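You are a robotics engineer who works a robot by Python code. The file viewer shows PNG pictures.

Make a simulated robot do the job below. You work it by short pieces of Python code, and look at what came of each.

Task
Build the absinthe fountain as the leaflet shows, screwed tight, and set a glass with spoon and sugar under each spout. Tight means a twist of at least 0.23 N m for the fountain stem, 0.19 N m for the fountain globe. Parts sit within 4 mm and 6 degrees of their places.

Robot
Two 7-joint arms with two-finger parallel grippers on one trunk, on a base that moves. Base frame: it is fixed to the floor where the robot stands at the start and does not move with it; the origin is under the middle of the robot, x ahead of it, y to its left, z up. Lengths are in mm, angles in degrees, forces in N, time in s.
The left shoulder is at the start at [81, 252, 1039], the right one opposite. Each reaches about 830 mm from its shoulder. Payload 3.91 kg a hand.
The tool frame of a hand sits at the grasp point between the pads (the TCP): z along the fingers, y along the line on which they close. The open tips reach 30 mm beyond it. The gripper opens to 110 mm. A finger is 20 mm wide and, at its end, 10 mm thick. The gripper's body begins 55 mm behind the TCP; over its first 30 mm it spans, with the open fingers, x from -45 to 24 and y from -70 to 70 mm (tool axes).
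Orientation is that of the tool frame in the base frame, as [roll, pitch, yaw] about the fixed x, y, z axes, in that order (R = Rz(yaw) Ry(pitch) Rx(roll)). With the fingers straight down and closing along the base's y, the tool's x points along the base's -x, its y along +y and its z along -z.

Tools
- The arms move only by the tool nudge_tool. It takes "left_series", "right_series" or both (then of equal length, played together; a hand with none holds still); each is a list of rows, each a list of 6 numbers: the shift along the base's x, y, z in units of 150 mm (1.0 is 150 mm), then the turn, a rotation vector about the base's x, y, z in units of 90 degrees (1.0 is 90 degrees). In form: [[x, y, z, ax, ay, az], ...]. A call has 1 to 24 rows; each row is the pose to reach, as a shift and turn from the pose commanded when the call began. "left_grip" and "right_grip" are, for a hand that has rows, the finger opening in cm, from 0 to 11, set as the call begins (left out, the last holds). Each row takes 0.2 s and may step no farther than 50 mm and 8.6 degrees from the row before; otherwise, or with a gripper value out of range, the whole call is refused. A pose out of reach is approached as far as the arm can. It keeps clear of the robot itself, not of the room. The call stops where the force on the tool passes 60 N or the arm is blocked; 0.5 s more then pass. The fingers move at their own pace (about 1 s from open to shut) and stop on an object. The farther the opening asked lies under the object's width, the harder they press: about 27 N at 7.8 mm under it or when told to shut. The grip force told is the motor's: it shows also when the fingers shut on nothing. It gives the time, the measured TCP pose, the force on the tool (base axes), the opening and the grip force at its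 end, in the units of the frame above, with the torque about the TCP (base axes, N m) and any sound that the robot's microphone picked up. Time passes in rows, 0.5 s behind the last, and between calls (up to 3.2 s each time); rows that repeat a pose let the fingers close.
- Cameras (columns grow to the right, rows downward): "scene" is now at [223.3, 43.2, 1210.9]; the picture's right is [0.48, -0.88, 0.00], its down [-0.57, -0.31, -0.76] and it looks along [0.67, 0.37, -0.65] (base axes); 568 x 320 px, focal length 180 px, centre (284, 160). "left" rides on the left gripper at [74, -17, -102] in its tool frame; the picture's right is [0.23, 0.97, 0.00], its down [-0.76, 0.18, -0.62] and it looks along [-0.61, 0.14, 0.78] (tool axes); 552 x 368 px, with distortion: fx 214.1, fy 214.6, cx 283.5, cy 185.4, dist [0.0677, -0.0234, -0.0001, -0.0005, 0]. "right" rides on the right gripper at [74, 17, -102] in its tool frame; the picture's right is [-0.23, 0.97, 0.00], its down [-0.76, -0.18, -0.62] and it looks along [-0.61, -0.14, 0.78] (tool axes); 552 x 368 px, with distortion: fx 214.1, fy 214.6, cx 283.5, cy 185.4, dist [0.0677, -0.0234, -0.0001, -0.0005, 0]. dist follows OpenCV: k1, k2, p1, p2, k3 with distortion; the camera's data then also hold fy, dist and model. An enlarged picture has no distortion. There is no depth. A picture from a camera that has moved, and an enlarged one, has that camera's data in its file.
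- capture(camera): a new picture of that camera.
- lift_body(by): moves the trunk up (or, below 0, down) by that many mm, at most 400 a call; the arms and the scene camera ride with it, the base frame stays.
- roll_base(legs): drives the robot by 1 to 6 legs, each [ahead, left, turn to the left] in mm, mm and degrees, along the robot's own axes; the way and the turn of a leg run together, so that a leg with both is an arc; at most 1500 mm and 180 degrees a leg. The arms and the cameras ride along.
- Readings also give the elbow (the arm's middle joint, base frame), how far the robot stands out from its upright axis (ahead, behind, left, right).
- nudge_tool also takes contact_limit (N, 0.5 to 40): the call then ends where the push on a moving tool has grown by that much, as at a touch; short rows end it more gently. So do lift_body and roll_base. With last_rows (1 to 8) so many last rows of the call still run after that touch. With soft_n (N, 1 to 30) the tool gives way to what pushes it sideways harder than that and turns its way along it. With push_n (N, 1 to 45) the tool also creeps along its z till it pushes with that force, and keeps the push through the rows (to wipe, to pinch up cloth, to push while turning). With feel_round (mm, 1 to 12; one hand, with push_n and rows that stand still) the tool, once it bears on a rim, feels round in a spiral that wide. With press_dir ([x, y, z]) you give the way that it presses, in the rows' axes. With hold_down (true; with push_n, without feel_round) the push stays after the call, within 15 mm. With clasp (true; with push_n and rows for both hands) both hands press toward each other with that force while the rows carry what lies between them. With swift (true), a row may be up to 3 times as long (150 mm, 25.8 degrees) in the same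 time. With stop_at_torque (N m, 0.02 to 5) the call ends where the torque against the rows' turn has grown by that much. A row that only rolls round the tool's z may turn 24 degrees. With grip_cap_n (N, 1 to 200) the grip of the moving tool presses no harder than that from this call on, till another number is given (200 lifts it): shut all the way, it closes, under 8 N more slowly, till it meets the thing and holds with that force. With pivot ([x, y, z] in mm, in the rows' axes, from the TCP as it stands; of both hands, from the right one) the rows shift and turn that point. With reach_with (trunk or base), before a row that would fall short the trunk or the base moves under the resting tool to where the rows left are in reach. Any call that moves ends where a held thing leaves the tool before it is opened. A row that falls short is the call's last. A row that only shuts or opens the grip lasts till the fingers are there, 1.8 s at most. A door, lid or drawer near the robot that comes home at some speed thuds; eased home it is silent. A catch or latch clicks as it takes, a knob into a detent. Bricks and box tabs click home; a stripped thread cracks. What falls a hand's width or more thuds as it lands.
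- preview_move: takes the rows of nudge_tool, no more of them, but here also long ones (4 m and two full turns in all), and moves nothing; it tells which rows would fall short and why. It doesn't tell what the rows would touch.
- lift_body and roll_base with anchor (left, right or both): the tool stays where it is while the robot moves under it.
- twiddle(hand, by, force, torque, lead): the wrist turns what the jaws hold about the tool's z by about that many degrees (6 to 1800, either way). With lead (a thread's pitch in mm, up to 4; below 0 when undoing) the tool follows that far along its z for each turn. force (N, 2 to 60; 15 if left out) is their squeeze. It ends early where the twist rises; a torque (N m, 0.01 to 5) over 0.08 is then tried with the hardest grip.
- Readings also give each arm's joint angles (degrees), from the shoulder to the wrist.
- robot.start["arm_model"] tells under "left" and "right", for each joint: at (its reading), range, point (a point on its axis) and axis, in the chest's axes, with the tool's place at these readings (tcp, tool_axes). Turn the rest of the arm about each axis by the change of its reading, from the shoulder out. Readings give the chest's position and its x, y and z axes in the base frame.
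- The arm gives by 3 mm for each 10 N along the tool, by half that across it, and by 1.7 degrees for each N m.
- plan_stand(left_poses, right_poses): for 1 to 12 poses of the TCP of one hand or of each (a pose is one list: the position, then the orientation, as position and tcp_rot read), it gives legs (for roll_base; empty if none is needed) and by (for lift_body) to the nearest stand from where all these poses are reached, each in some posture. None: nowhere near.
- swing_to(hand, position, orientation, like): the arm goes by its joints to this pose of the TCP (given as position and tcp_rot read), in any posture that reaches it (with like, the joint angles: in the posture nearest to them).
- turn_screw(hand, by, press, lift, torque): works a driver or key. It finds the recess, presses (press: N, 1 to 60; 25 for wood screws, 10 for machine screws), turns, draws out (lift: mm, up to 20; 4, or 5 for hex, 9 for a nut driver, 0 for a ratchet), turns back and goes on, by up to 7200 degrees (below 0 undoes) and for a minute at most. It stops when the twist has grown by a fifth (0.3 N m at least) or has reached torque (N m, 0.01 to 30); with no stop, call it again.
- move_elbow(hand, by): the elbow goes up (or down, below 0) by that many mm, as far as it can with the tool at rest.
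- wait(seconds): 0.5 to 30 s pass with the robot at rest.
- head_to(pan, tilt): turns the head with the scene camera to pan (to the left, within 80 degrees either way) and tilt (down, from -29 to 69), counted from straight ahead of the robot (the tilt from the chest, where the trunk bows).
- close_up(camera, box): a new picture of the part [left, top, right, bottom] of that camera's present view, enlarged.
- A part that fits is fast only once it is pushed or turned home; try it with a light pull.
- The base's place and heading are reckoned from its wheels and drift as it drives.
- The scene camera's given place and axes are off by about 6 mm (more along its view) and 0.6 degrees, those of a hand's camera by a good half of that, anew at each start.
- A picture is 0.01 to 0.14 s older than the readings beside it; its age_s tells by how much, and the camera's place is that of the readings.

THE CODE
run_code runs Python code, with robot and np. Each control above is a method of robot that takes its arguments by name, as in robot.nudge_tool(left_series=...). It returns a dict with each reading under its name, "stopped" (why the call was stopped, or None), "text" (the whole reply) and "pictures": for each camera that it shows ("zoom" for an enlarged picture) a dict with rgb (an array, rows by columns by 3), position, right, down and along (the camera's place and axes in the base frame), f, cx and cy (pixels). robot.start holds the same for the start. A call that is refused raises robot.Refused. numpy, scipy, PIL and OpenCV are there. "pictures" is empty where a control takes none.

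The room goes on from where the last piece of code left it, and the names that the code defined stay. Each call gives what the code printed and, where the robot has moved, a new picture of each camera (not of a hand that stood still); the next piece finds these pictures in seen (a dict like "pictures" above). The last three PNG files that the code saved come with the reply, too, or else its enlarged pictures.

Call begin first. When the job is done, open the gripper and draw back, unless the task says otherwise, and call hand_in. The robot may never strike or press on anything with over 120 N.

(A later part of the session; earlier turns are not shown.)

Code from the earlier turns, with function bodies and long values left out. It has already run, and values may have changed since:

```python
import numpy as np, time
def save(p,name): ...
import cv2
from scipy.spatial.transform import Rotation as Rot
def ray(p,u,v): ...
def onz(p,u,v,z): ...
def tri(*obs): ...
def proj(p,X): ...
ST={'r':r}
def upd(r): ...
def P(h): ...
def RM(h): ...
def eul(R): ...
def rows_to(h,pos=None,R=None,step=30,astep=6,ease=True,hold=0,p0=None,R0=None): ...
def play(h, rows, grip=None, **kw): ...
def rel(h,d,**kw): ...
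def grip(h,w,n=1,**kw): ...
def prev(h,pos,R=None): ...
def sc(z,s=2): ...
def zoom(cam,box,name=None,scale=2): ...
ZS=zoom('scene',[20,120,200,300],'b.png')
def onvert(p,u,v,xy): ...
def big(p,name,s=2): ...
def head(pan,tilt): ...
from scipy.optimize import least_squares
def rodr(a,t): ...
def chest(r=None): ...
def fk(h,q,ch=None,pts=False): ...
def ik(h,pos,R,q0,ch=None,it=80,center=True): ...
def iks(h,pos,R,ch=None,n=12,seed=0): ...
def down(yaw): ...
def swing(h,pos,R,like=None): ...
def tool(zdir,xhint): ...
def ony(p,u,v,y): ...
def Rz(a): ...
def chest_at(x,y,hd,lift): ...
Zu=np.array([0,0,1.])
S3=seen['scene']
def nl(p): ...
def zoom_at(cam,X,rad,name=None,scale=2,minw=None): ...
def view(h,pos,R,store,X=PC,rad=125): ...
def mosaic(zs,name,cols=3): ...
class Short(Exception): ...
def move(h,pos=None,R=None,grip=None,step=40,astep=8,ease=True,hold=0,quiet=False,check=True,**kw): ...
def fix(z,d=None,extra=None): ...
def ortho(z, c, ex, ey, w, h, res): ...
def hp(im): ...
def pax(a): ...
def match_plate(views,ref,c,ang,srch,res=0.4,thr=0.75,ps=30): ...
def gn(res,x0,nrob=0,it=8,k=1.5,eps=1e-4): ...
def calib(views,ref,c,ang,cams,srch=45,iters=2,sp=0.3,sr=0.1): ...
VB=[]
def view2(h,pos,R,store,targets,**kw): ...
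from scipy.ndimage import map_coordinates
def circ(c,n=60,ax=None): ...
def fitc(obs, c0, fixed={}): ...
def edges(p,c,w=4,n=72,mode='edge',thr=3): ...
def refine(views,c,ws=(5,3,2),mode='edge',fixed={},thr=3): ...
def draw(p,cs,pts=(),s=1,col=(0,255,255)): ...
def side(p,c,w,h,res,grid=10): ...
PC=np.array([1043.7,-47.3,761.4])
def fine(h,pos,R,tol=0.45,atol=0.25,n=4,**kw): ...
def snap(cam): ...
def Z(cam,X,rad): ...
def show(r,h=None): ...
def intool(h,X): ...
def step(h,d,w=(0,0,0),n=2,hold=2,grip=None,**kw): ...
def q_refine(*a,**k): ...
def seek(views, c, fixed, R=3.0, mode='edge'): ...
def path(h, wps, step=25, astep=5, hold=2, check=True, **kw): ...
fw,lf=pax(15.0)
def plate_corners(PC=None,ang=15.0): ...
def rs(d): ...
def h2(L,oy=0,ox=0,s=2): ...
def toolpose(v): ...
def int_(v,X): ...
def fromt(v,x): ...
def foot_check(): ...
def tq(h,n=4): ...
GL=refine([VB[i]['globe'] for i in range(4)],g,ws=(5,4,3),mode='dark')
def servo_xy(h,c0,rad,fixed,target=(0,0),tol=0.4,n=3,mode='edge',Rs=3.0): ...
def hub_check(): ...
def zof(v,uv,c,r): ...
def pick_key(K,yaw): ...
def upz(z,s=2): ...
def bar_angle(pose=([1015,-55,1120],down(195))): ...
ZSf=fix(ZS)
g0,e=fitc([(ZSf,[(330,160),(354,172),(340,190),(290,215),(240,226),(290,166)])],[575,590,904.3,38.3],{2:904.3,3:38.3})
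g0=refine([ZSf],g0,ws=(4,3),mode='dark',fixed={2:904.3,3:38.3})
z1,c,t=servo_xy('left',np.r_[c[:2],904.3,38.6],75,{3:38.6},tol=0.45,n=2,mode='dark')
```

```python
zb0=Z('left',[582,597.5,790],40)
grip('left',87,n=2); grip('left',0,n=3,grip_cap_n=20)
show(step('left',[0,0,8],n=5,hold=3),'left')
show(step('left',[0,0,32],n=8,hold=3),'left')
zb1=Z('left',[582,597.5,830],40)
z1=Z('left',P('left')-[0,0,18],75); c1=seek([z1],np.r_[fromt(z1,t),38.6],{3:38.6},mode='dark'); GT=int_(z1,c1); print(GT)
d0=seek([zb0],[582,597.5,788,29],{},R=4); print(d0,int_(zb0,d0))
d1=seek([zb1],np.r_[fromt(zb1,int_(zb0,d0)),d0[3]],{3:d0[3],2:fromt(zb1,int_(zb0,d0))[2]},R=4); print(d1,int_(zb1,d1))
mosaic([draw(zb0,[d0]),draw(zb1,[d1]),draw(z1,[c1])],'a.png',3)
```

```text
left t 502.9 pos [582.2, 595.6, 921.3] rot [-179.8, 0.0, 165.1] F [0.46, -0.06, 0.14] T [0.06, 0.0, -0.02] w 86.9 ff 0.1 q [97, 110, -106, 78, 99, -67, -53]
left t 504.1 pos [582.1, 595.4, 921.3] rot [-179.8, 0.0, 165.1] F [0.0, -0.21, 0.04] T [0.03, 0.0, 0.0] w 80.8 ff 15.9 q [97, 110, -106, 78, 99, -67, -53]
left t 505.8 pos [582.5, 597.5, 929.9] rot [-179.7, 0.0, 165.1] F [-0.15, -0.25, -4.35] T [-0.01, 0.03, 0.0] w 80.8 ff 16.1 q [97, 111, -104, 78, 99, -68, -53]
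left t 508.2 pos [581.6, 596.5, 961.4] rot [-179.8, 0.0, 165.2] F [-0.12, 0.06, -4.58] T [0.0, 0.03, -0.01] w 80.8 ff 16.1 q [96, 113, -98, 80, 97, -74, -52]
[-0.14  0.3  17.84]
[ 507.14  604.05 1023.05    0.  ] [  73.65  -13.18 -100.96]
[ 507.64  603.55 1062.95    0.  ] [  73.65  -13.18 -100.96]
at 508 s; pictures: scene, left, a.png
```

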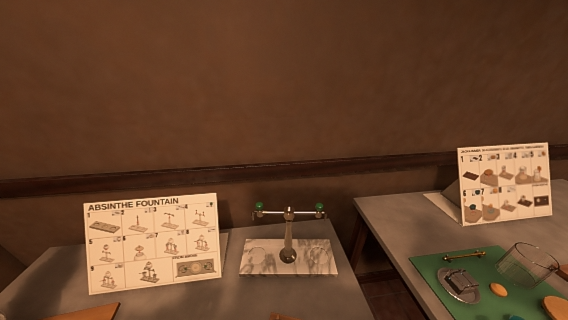

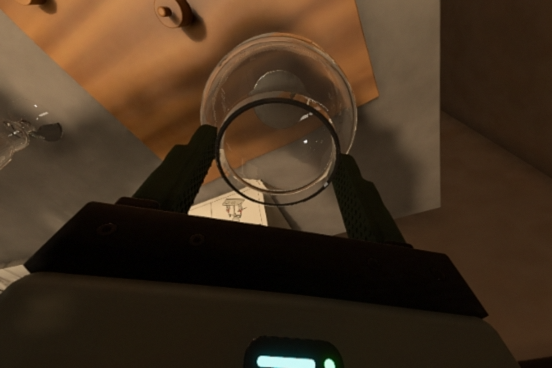

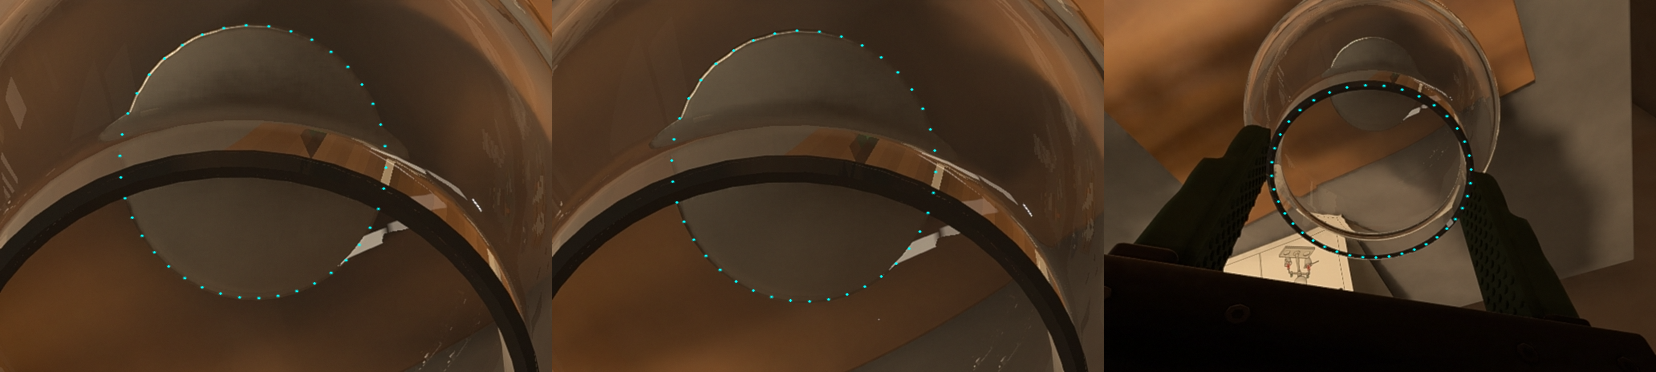

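```python
grip('left',0,n=2,grip_cap_n=26)
path('left',[([590,580,1080],down(165)),([690,360,1110],down(180)),([800,160,1130],down(190))],step=22,astep=5)
path('left',[([900,10,1180],down(195)),([970,-40,1212],down(195))],step=20)
print(ST['r']['left_elbow'])
path('left',[([1043.5,-47.1,1212],down(195))],step=15)
zl=Z('left',[1044,-47,1050],90); zs=Z('scene',[1044,-47,1060],100)
mosaic([draw(zl,[],s=1.5),draw(zs,[],s=1.5)],'a.png',2)
```

```text
left t 508.6 pos [581.6, 596.9, 961.8] rot [-179.7, 0.0, 165.1] F [-0.28, -0.16, -4.71] T [0.0, 0.01, -0.02] w 80.3 ff 26.6 q [96, 113, -98, 80, 97, -74, -52]
left t 515.9 pos [803.6, 159.3, 1130.0] rot [179.7, 0.1, -170.3] F [0.15, -0.2, -4.47] T [0.01, 0.04, 0.03] w 80.3 ff 26.3 q [101, 67, -64, 126, 101, -108, 67]
left t 520.1 pos [968.6, -38.7, 1211.9] rot [179.9, 0.0, -164.8] F [0.1, -0.04, -4.89] T [-0.01, 0.02, 0.0] w 80.3 ff 26.5 q [123, 21, -85, 79, 104, -104, 72]
[781.2, 191.3, 1322.0]
left t 522.5 pos [1043.1, -48.0, 1211.7] rot [-179.6, 0.0, -165.2] F [0.17, -0.14, -4.43] T [0.0, -0.02, 0.0] w 80.3 ff 26.9 q [123, 9, -88, 52, 100, -104, 56]
at 523 s; pictures: scene, left, a.png
```

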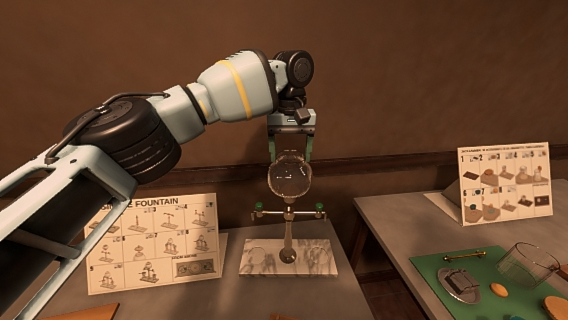

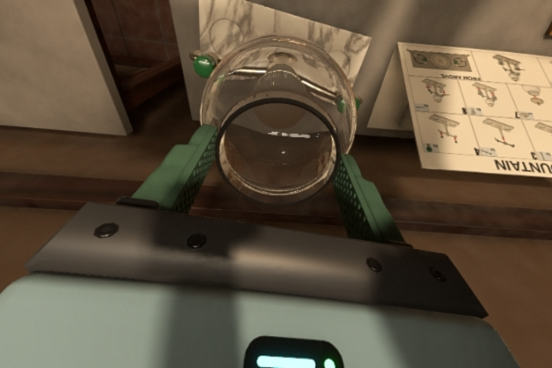

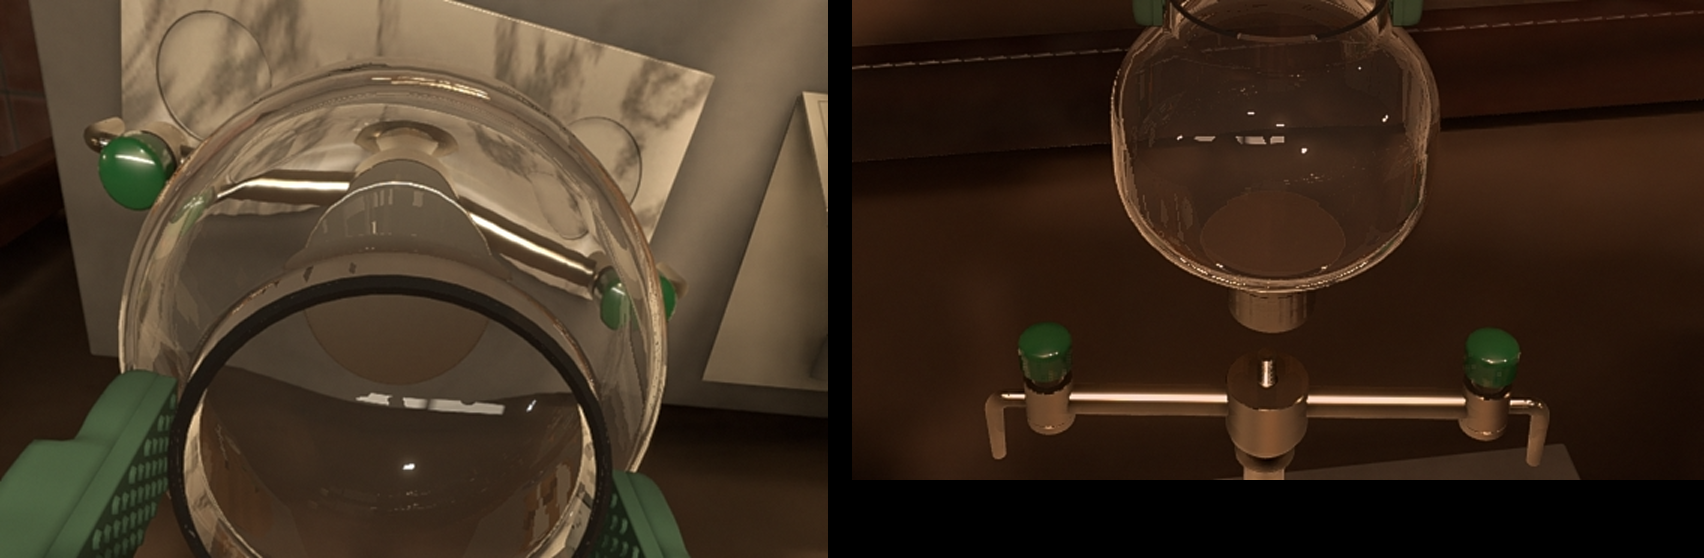

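```python
print(ST['r']['right_joint angles'],P('right'))
def hz(az,el=0,roll=0):
    # fingers toward azimuth az, pitched down by el; camera on top (roll 0) or below (180)
    z=Rz(az).apply([np.cos(np.radians(el)),0,-np.sin(np.radians(el))]); R=tool(z,Zu if abs(el)<89 else Rz(az).apply([1,0,0]))
    return R*Rot.from_euler('z',roll,degrees=True)
for n,p,R in [('side',[985,-215,1000],hz(65,0)),('stop',[1029,-149,988],hz(15,0)),('stop15',[1029,-149,995],hz(15,15)),('stop30',[1029,-149,1005],hz(15,30)),('pre',[850,-300,1050],hz(30,20))]:
    print(n)
    for o in iks('right',p,R,n=10): print('   ',o[0].round(),round(o[1]),o[2].round())
```

```text
[16.7, 119.0, 37.8, 129.1, 136.3, -96.9, 39.9] [ 737.6 -465.3 1266.2]
side
    [ 53.  41. -56. 101. -40.  14. -88.] 43 [ 693. -611. 1016.]
    [ 46.  37. -46. 101. -61.  20. -72.] 43 [ 677. -595.  989.]
    [ 35.  25. -27. 101. -83.  35. -61.] 43 [ 644. -540.  939.]
stop
    [ 56.  18. -70.  98. -43. -57. -97.] 41 [ 731. -485.  978.]
    [ 41.  10. -50.  98. 133.  44.  67.] 31 [ 670. -444.  928.]
stop15
    [  70.   21.  -78.  103.  -15.  -68. -102.] 41 [ 777. -496. 1034.]
stop30
    [  86.   21.  -87.  104.   12.  -73. -100.] 40 [ 817. -495. 1111.]
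    [ 104.   19. -108.  104. -161.   68.   99.] 3 [ 838. -482. 1198.]
pre
at 523 s; pictures: none, as the robot has not moved
```

```python
pp=np.array([920,-400,1170.]); RR=hz(35,30)
for o in iks('right',pp,RR,n=14): print('   ',o[0].round(),round(o[1]),o[2].round())
q,e,m=ik('right',pp,RR,[90,50,-80,115,0,-40,-95]); print(q,e,m)
try: swing('right',pp,RR,q)
except robot.Refused as ex: print(ex)
show(ST['r'],'left')
```

```text
[  5. 122.   7. 138.  36. -15. -99.] 6 [ 590. -696. 1394.]
    [ -13.  104.   34.  138. -118.   32.   46.] 6 [ 596. -736. 1291.]
    [  55.   72.  -23.  138. -113.   57.   29.] 6 [ 620. -729. 1151.]
    [ 100.   82.  -74.  138.   66.  -44. -144.] 6 [ 605. -741. 1221.]
    [  70.   78.  -42.  138. -113.   50.   33.] 6 [ 611. -738. 1189.]
    [  90.   81.  -63.  138. -114.   46.   35.] 6 [ 607. -741. 1213.]
    [166. -23. 145. 138. -64. -77.  43.] 0 [ 684. -297. 1479.]
[  99.55   81.73  -73.24  137.73   66.    -44.32 -143.93] 4.96419135088091e-13 6.270202820851125
right t 527.3 pos [920.4, -400.2, 1170.5] rot [-179.8, -60.0, 34.8] F [0.0, -0.3, 0.0] T [-0.01, -0.03, 0.03] w 110.1 ff 0.0 q [92, 81, -66, 138, 66, -45, -145]
[91.5, 81.3, -65.9, 137.6, 65.7, -45.0, -144.6] [603.2, -742.7, 1217.2]
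left t 527.3 pos [1043.1, -48.0, 1211.7] rot [-179.6, 0.0, -165.2] F [0.0, 0.2, -4.7] T [0.0, -0.04, 0.0] w 80.3 ff 26.1 q [123, 9, -88, 51, 101, -104, 55]
at 527 s; pictures: scene, right
```

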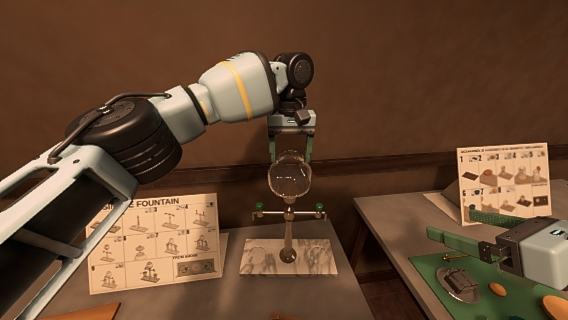

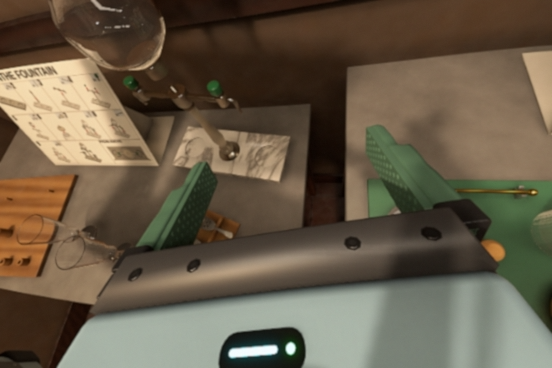

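```python
S0f=dict(S3); S0f['cam']='scene'; S0f=fix(S0f)
print('jar base',onz(S0f,490,190,862),'jar top',onvert(S0f,517,166,onz(S0f,490,190,862)),'mat corner',onz(S0f,398,176,862),'bar',onz(S0f,432,176,870))
path('right',[([970,-340,1120],hz(60,10)),([1020,-280,1070],hz(75,0))],step=25)
print(ST['r']['right_elbow'])
def sock_views():
    zr=Z('right',[1044,-47,1020],45); zs=Z('scene',[1044,-47,1020],30); return zr,zs
zr,zs=sock_views()
mosaic([side(zr,[1044,-47,1020],90,110,0.15),side(zs,[1044,-47,1020],90,110,0.15)],'a.png',2)
```

```text
jar base [1078.05 -711.42  862.  ] jar top [1079.2  -710.37  964.11] mat corner [1077.08 -442.7   862.  ] bar [1094.23 -548.53  870.  ]
right t 532.2 pos [1018.7, -279.9, 1069.1] rot [-110.3, -89.9, 5.7] F [0.0, 0.32, -0.24] T [0.03, 0.01, 0.02] w 110.1 ff 0.1 q [108, 49, -120, 93, 41, 39, -138]
[764.1, -644.0, 1215.8]
at 532 s; pictures: scene, right, a.png
```

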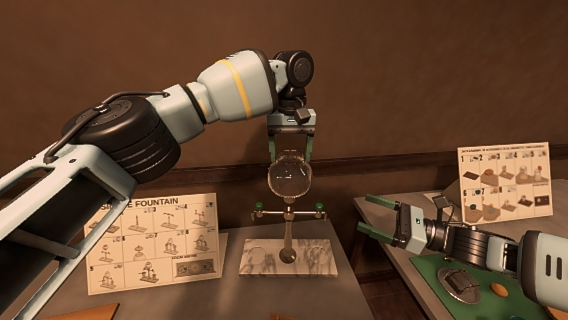

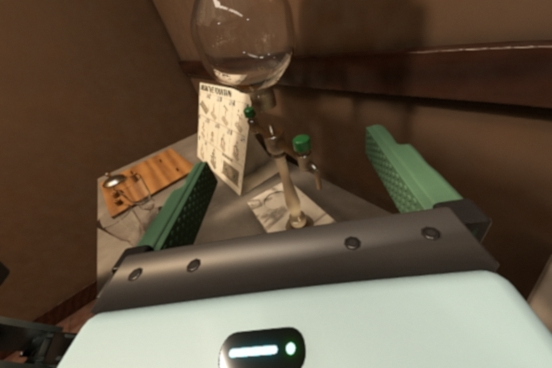

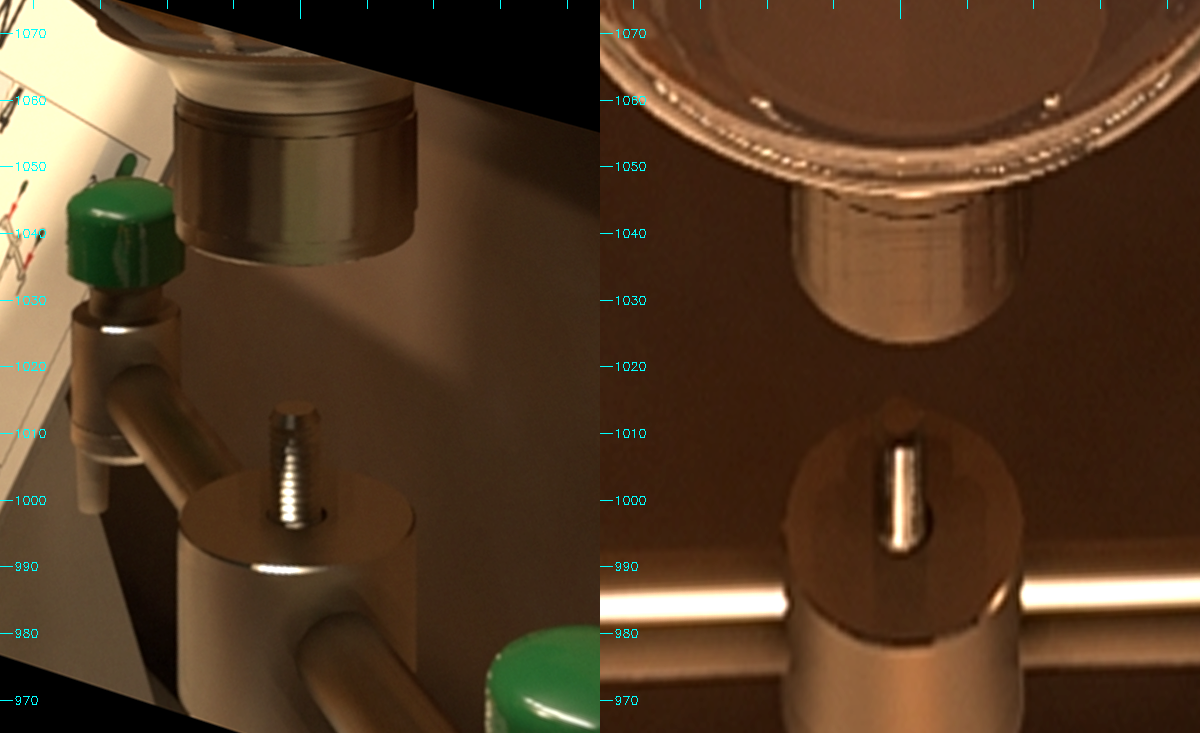

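```python
show(step('left',lf*0.7+[0,0,-22],n=8,hold=3),'left')
zr,zs=sock_views()
mosaic([side(zr,[1044,-47,1010],70,70,0.1),side(zs,[1044,-47,1005],70,70,0.1)],'a.png',2)
```

```text
left t 534.5 pos [1042.9, -46.5, 1191.6] rot [-179.6, 0.0, -165.2] F [-0.04, 0.17, -4.78] T [0.03, 0.0, -0.02] w 80.3 ff 26.9 q [122, 11, -88, 55, 100, -102, 57]
at 535 s; pictures: scene, right, left, a.png
```

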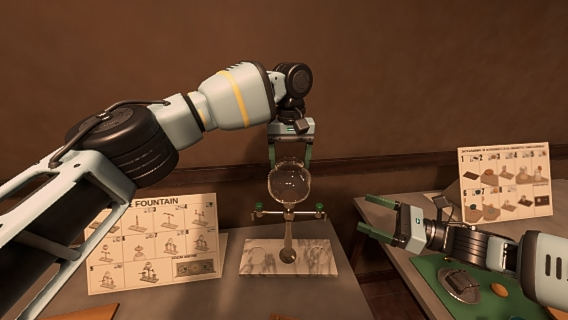

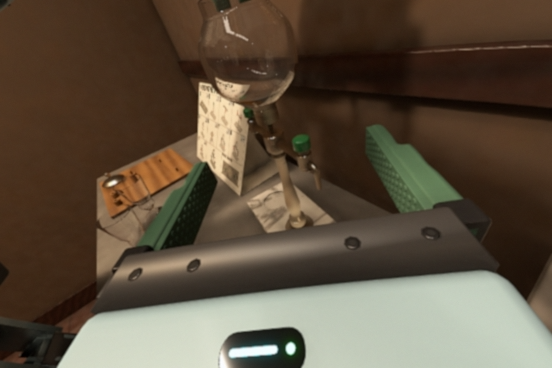

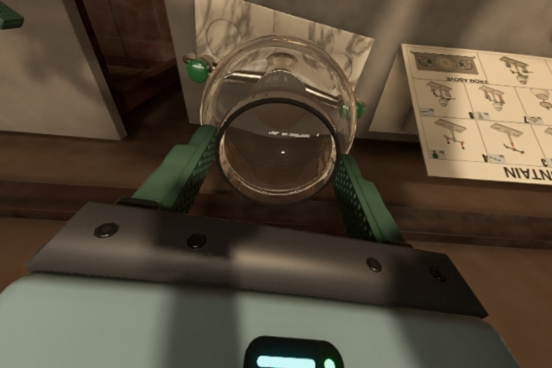

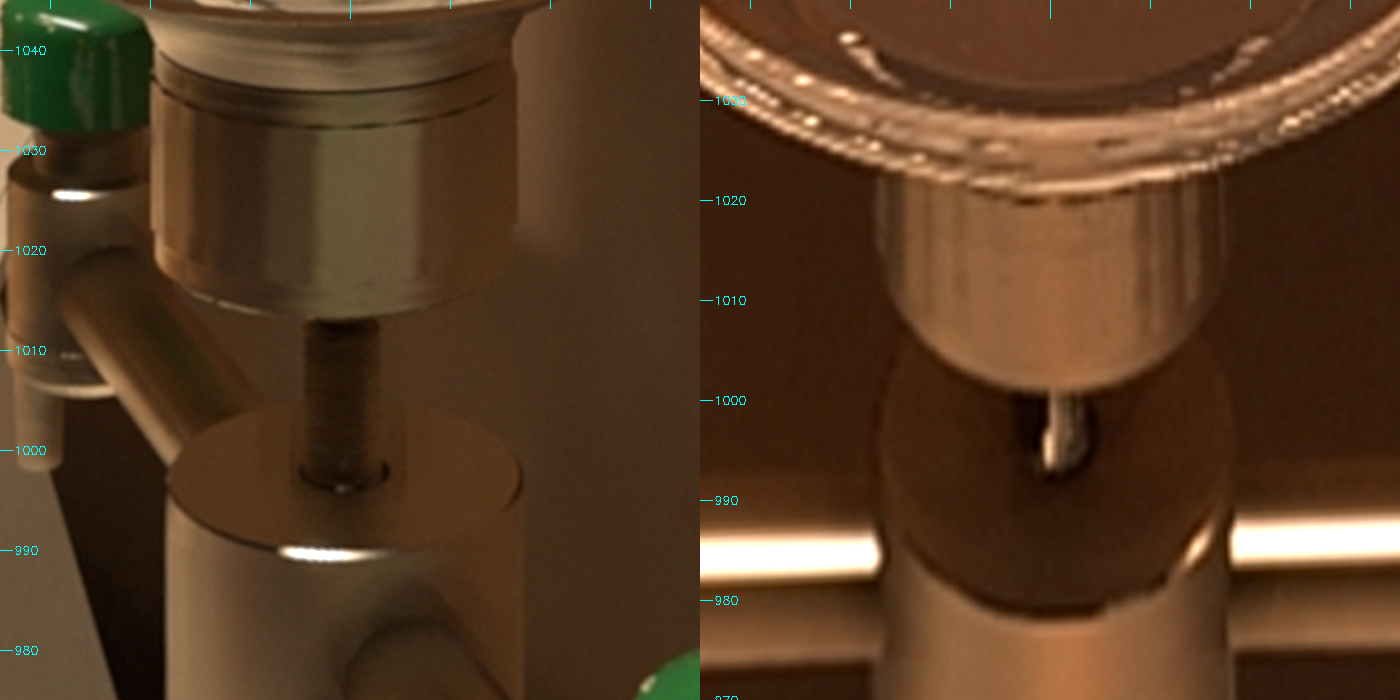

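```python
step('left',[0.6,0.1,0],n=1,hold=2)
r=step('left',[0,0,-18],n=18,hold=0,contact_limit=5); show(r,'left')
show(upd(robot.wait(seconds=0.6)),'left')
zr,zs=sock_views()
mosaic([side(zr,[1044,-47,1010],70,70,0.1),side(zs,[1044,-47,1005],70,70,0.1)],'a.png',2)
```

```text
left t 539.0 pos [1043.3, -46.7, 1173.9] rot [-179.6, -0.1, -165.1] F [0.0, 0.2, -2.6] T [0.07, 0.03, -0.01] w 80.3 ff 26.2 q [120, 12, -88, 57, 99, -101, 58]
left t 539.6 pos [1043.3, -46.6, 1173.9] rot [-179.6, -0.1, -165.1] F [-0.36, -0.15, -2.03] T [0.12, 0.04, -0.01] w 80.3 ff 26.6 q [120, 12, -88, 57, 99, -101, 58]
at 540 s; pictures: scene, left, a.png
```

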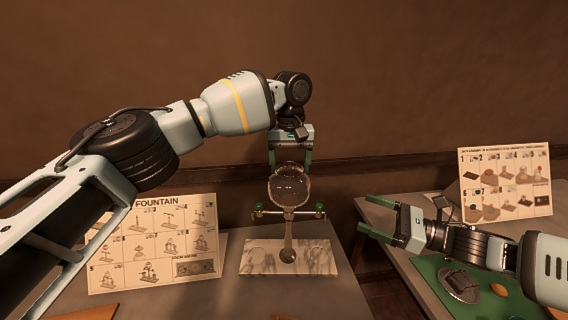

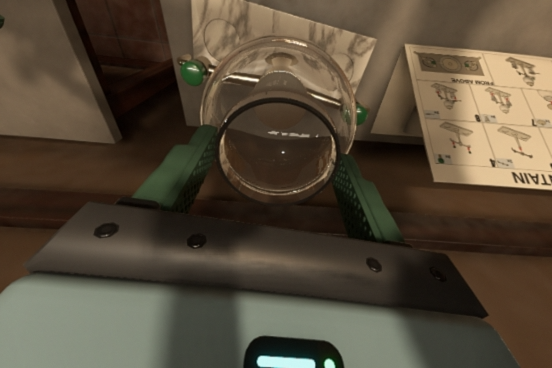

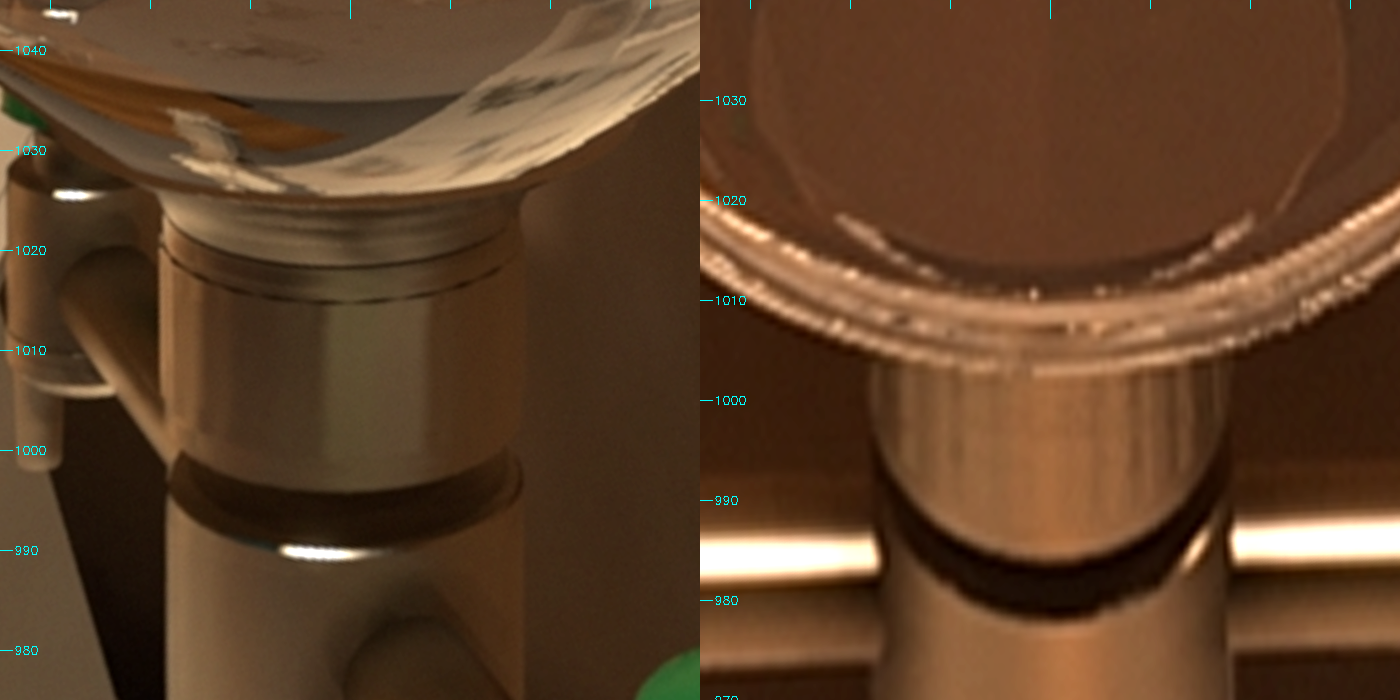

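```python
show(step('left',[0,0,-1.0],n=1,hold=3),'left')
r=upd(robot.twiddle(hand='left',by=720,force=18,torque=0.27,lead=1.25)); show(r,'left'); print(r['left_elbow'])
zr,zs=sock_views()
mosaic([side(zr,[1044,-47,1010],70,70,0.1),side(zs,[1044,-47,1005],70,70,0.1)],'a.png',2)
```

```text
left t 540.5 pos [1042.9, -46.7, 1173.9] rot [-179.7, 0.1, -165.2] F [2.09, 0.23, 2.52] T [0.14, -0.01, 0.0] w 80.3 ff 26.2 q [120, 12, -88, 57, 99, -101, 58]
left t 578.7 pos [1043.3, -47.0, 1169.8] rot [-179.1, -0.1, 14.6] F [0.12, -0.15, 0.21] T [-0.02, 0.02, 0.0] w 100.2 ff 0.1 q [107, 8, -61, 56, 73, -115, -123]
  STOP: None {'fingers rolled': 720.0, 'strokes': 5}
[814.3, 118.8, 1238.4]
at 579 s; pictures: scene, left, a.png
```

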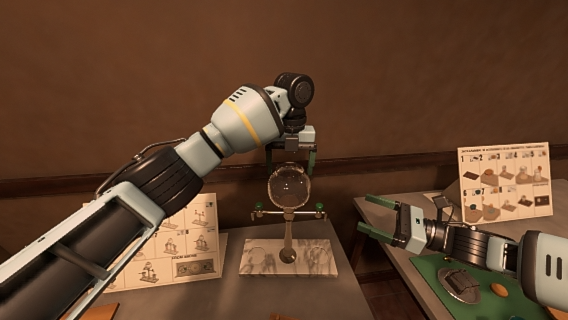

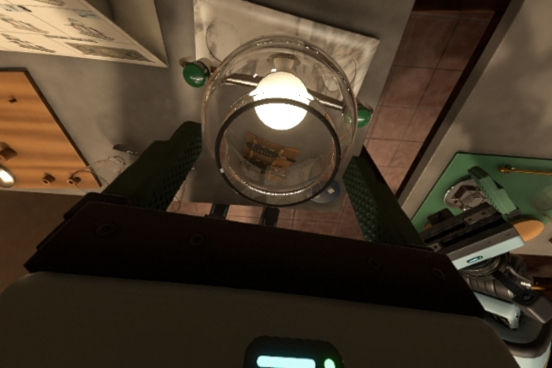

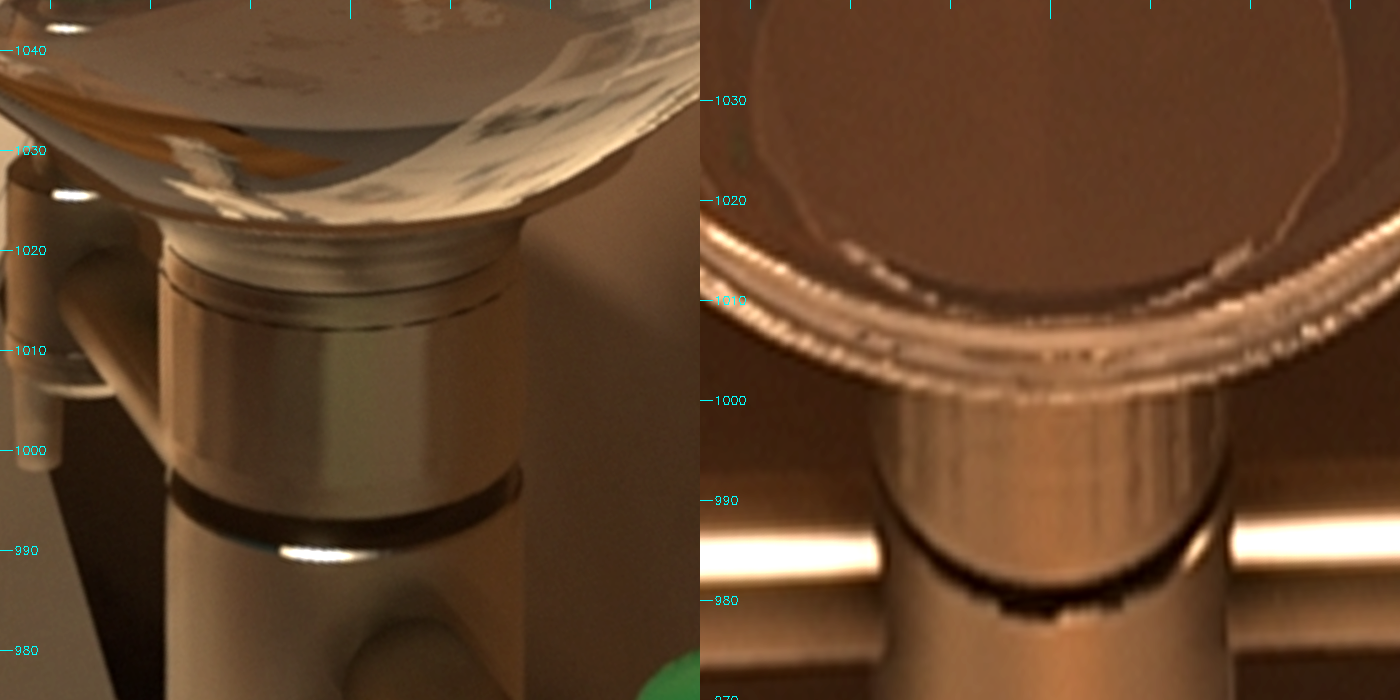

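```python
r=upd(robot.move_elbow(hand='left',by=85)); show(r,'left')
Rs_=hz(58,5)
AX=np.array([1043.6,-47.1,975.0])
corner_t=np.array([0,0,29.])
cpt=AX-lf*68-fw*6.5; cpt[2]=988
print(Rs_.as_matrix())
tcp_stop=cpt-Rs_.apply([0,0,28])+Rs_.apply([0,-8,0])*np.sign(Rs_.apply([0,1,0])@fw)
print(tcp_stop)
move('right',[1000,-290,1040],Rs_,grip=0,step=25,hold=2)
path('right',[(tcp_stop-fw*45-lf*30,Rs_),(tcp_stop-fw*14,Rs_)],step=15)
zr=Z('right',cpt,60); zs=Z('scene',cpt,30); zl=Z('left',AX+[0,0,25],125)
mosaic([zr,zs,zl],'a.png',3)
```

```text
left t 580.4 pos [1042.3, -47.9, 1170.5] rot [-179.1, -0.1, 14.6] F [-0.8, 0.2, 0.5] T [0.0, 0.0, -0.01] w 100.2 ff 0.0 q [127, 10, -102, 57, 110, -95, -124]
[[ 0.05  0.85  0.53]
 [ 0.07 -0.53  0.84]
 [ 1.    0.   -0.09]]
[1033.36 -133.88  990.44]
right t 581.8 pos [1000.2, -289.3, 1040.1] rot [179.1, -84.9, 58.7] F [-0.02, 0.0, 0.3] T [0.03, 0.0, -0.02] w 0.0 ff 20.5 q [84, 58, -91, 109, 61, 10, -169]
right t 585.3 pos [1018.7, -138.1, 991.3] rot [178.9, -85.0, 58.9] F [-0.09, -0.16, -0.43] T [0.04, 0.02, -0.02] w 0.0 ff 20.3 q [64, 31, -68, 95, 25, -6, -151]
at 585 s; pictures: scene, right, a.png
```

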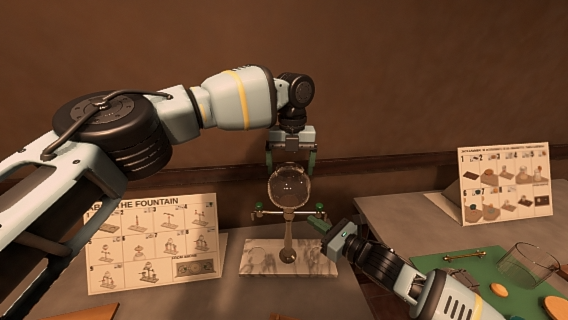

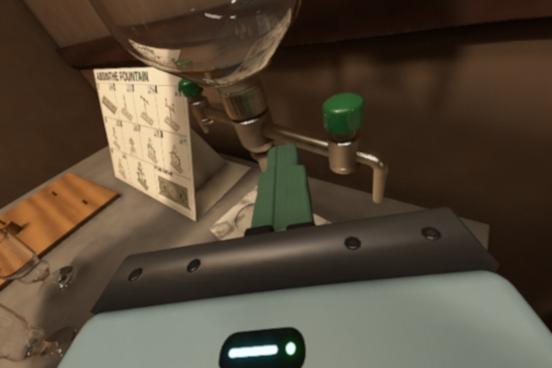

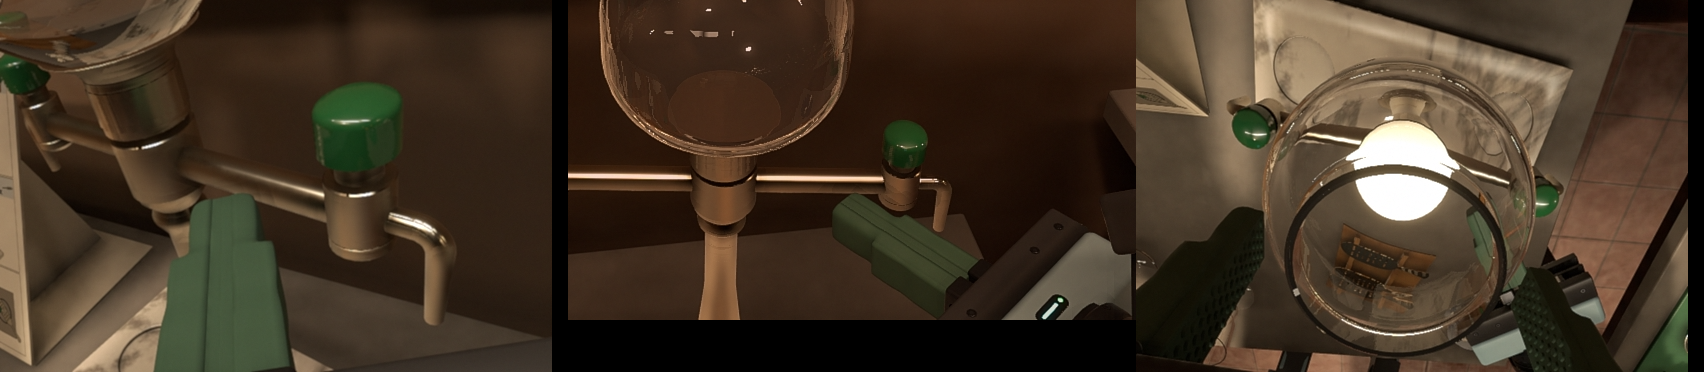

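```python
def keys_now(a0,b0,R=3):
    zl_=Z('left',a0[:3],24); zr_=Z('left',b0[:3],24)
    a=seek([zl_],a0,{2:1021.5,3:11.39},R=R); b=seek([zr_],b0,{2:1021.5,3:11.39},R=R)
    return a,b,np.degrees(np.arctan2(*(a-b)[1::-1])),zl_,zr_
def plate_fit(z,PC0=None,ang0=15.0,rng=2.0):
    # fit the plate's outline in one view: returns centre and angle
    PC0=PC if PC0 is None else PC0
    im=cv2.GaussianBlur(z['rgb'].astype(np.float32),(0,0),0.8).sum(2); x=np.r_[PC0[:2],ang0]
    for w in (7,4,2.5):
        f,l=pax(x[2]); c=np.r_[x[:2],PC[2]]; obs=[]
        for n_,t_,d_,hl in ((f,l,70,170),(-f,l,70,170),(l,f,175,65),(-l,f,175,65)):
            for s_ in np.linspace(-hl,hl,int(hl/3)):
                X=c+n_*d_+t_*s_; q=proj(z,X)[0]; m=proj(z,X+n_)[0]-q; tt=proj(z,X+t_)[0]-q; nn=np.array([tt[1],-tt[0]]); nn/=np.linalg.norm(nn); nn*=np.sign(nn@m)
                if not(10<q[0]<im.shape[1]-10 and 10<q[1]<im.shape[0]-10): continue
                ss=np.arange(-w-1,w+1.01,.25); pts=q+ss[:,None]*nn; pr=map_coordinates(im,[pts[:,1],pts[:,0]],order=1); g=pr[:-8]-pr[8:]; i=g.argmax()
                if g[i]>25 and 0<i<len(g)-1: obs.append((onz(z,*(q+ss[4:-4][i]*nn),PC[2]),np.sign(n_@f) if abs(n_@f)>.5 else 0,np.sign(n_@l) if abs(n_@l)>.5 else 0))
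        def res(y):
            f,l=pax(y[2]); return np.array([((X[:2]-y[:2])@(a*f+b*l)[:2]-(70 if a else 175)) for X,a,b in obs]+[0.01*(y[0]-PC0[0]),0.01*(y[1]-PC0[1])])
        x=least_squares(res,x,loss='cauchy',f_scale=0.3).x
    return x,len(obs),np.median(np.abs(res(x)))
zl=Z('left',PC,130); print('plate',plate_fit(zl))
a,b,ang,zl_,zr_=keys_now(np.r_[1020.2,44.5,1021.5,11.39],np.r_[1066.1,-138.8,1021.5,11.39],4); print(a,b,ang); ang_start=ang; a_start=a.copy()
step('right',fw*7,n=4,hold=2)
for i in range(12):
    a,b,ang,zl_,zr_=keys_now(a,b); print(i,P('right'),a[:2],b[:2],round(ang,2),'by left key',round(float(-(a-a_start)[:2]@fw[:2]/95*57.3),2))
    if ang>ang_start+0.25: break
    step('right',fw*1.2,n=2,hold=2)
mosaic([draw(zl_,[a]),draw(zr_,[b]),Z('right',cpt,45)],'a.png',3)
```

```text
plate (array([1043.76,  -45.47,   14.76]), 85, np.float64(0.14575396255180806))
[1021.02   45.34 1021.5    11.39] [1067.07 -138.48 1021.5    11.39] 104.06197264822329
0 [1025.2 -136.7  991.2] [1021.03   45.25] [1067.08 -138.55] 104.06 by left key 0.01
1 [1025.9 -135.6  991.3] [1021.06   45.31] [1067.11 -138.5 ] 104.07 by left key -0.01
2 [1027.4 -134.9  989.9] [1021.1    45.35] [1067.13 -138.45] 104.06 by left key -0.04
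3 [1029.3 -136.4  990.5] [1021.1    45.31] [1067.13 -138.5 ] 104.06 by left key -0.04
4 [1030.  -133.8  991.4] [1020.38   45.1 ] [1067.94 -138.26] 104.54 by left key 0.41
at 590 s; pictures: scene, right, a.png
```

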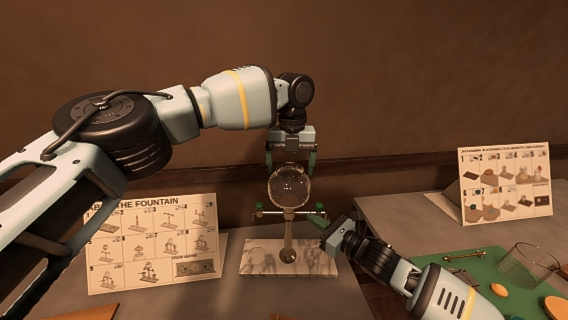

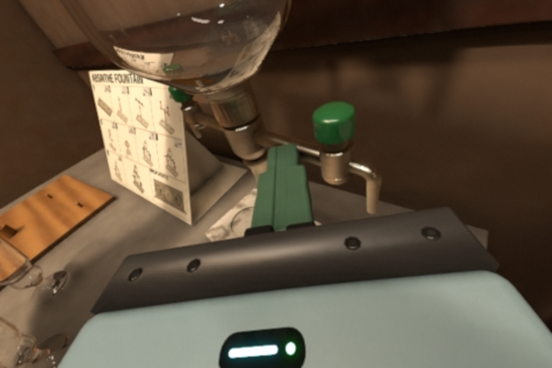

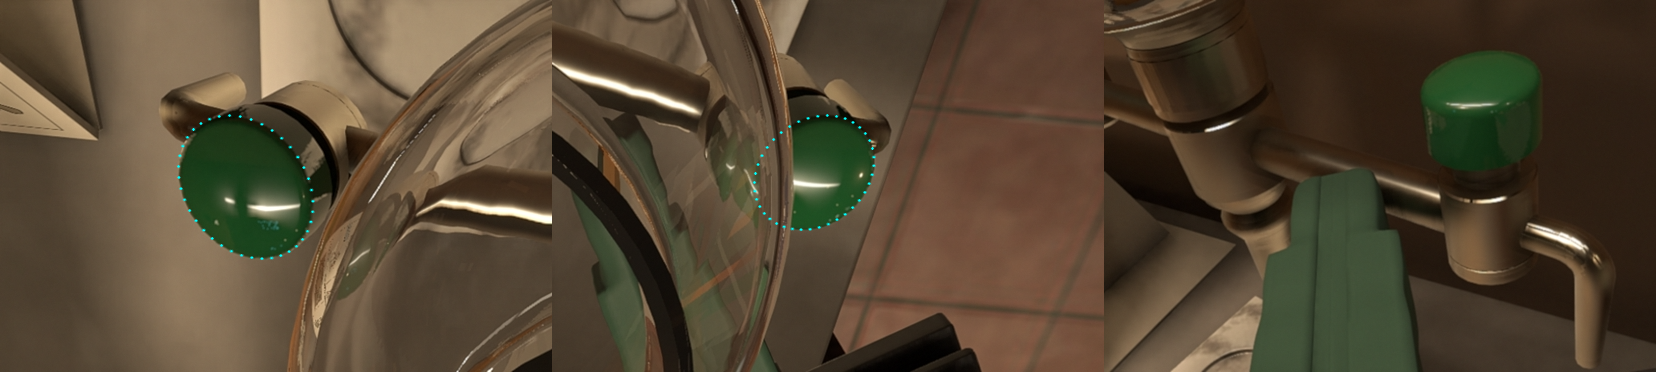

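```python
step('right',fw*0.4,n=1,hold=2)
a,b,ang,zl_,zr_=keys_now(a,b); print(ang)
z1=Z('left',P('left')-[0,0,18],75); c1=seek([z1],np.r_[fromt(z1,GT),38.6],{3:38.6},mode='dark'); print(c1,int_(z1,c1),eul(toolpose(z1)[1]))
r=upd(robot.twiddle(hand='left',by=1080,force=18,torque=0.27,lead=1.25)); show(r); print(r['left_elbow'])
zr=Z('right',[1044,-47,1000],45); zs=Z('scene',[1044,-47,1020],100)
mosaic([draw(zr,[],s=1.5),draw(zs,[],s=1.5)],'a.png',2)
```

```text
104.56256451332428
[1044.21  -46.19 1153.94   38.6 ] [ 0.64 -0.74 16.82] [-179.16   -0.16   14.63]
left t 646.7 pos [1043.2, -47.9, 1171.2] rot [-179.8, -0.4, 68.2] F [-0.18, 0.06, -0.06] T [0.0, -0.02, 0.01] w 99.3 ff 0.0 q [108, 8, -62, 57, 74, -115, -69]
right t 646.7 pos [1030.8, -133.4, 991.8] rot [179.0, -84.9, 58.9] F [-0.13, -0.13, -0.28] T [0.0, -0.01, -0.02] w 0.0 ff 20.2 q [66, 30, -70, 93, 26, -5, -150]
  STOP: the twist at the wrist rose to the torque asked for {'fingers rolled': 701.0, 'strokes': 6}
[816.0, 122.3, 1243.0]
at 647 s; pictures: scene, left, a.png
```

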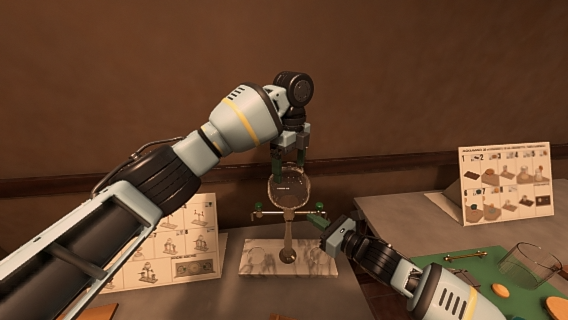

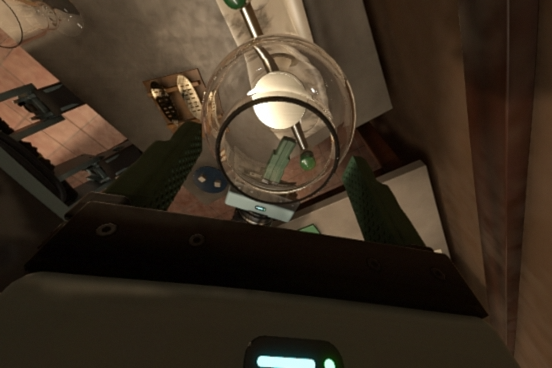

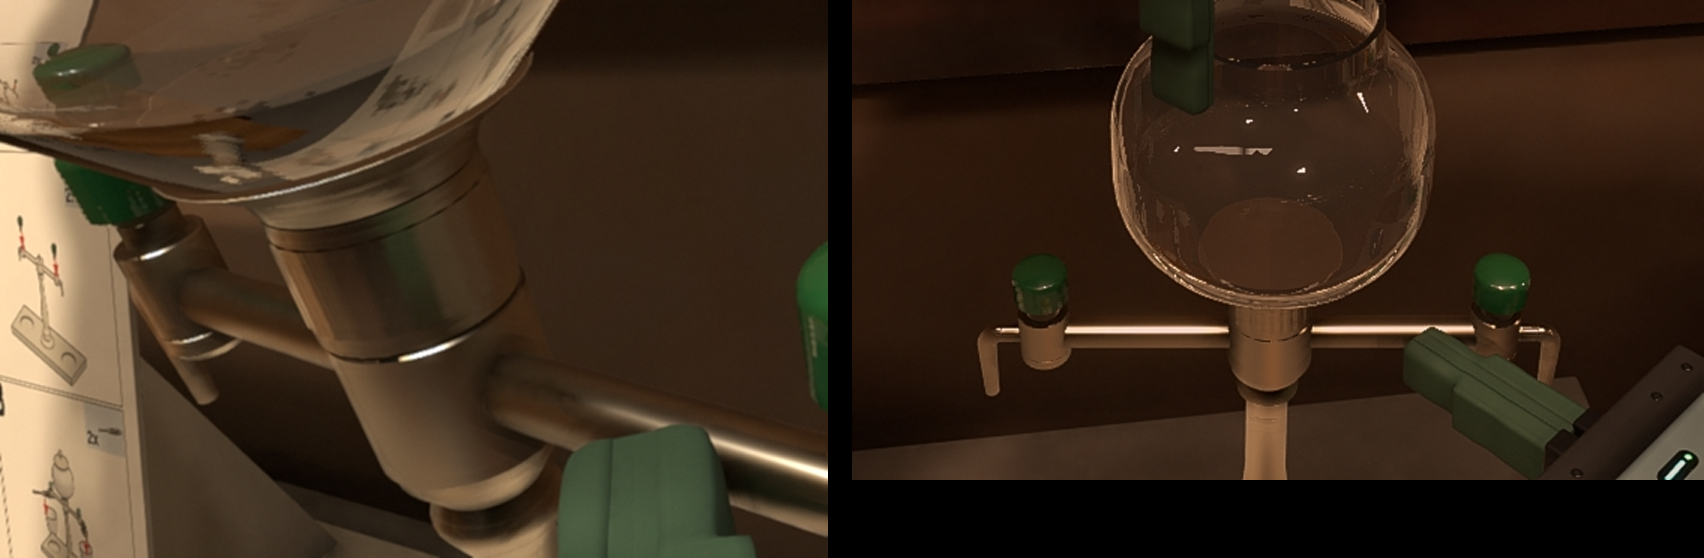

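```python
r=upd(robot.move_elbow(hand='left',by=70)); show(r,'left')
z1=Z('left',P('left')-[0,0,18],75); c1=seek([z1],np.r_[AX[:2],1151.5,38.6],{3:38.6},mode='dark'); t=int_(z1,c1); print(c1,t)
if np.hypot(*t[:2])>0.6: step('left',RM('left').apply([t[0],t[1],0])*[1,1,0]+[0,0,-1],n=2,hold=3)
T0,F0=tq('left'); print(T0,F0)
grip('left',87,n=2); grip('left',0,n=2,grip_cap_n=200)
print(*tq('left'))
for i in range(6):
    r=step('left',[0,0,0],[0,0,-0.3],n=1,hold=1); hd=r.get('heard'); T,F=tq('left',4); print(i,eul(RM('left')),T-T0,F,hd,'right F',ST['r']['right_mean force'])
    if abs(T[2]-T0[2])>0.225: break
```

```text
left t 648.2 pos [1043.3, -48.0, 1171.2] rot [-179.8, -0.4, 68.2] F [0.0, -0.2, 0.2] T [0.01, -0.01, -0.03] w 99.3 ff 0.1 q [122, 11, -92, 57, 102, -99, -69]
[1044.65  -47.01 1150.05   38.6 ] [ 0.54 -0.08 19.56]
[ 0.02 -0.01 -0.  ] [ 0.07  0.06 -0.1 ]
left t 651.0 pos [1043.2, -47.9, 1171.2] rot [-179.8, -0.4, 68.2] F [-0.02, -0.28, -0.33] T [0.04, 0.03, 0.01] w 87.5 ff 0.1 q [122, 11, -92, 57, 102, -100, -69]
left t 652.0 pos [1043.2, -47.9, 1171.3] rot [-179.8, -0.4, 68.2] F [-0.19, 0.11, 0.07] T [-0.04, 0.01, -0.01] w 80.1 ff 27.4 q [122, 11, -92, 57, 102, -100, -69]
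[-0.   -0.02  0.01] [0.03 0.02 0.12]
0 [-179.8   -0.4   68.1] [-0.    0.02  0.28] [-0.08 -0.05 -0.19] None right F [-0.04, 0.02, 0.37]
at 657 s; pictures: scene, left, 817_zoom.png
```

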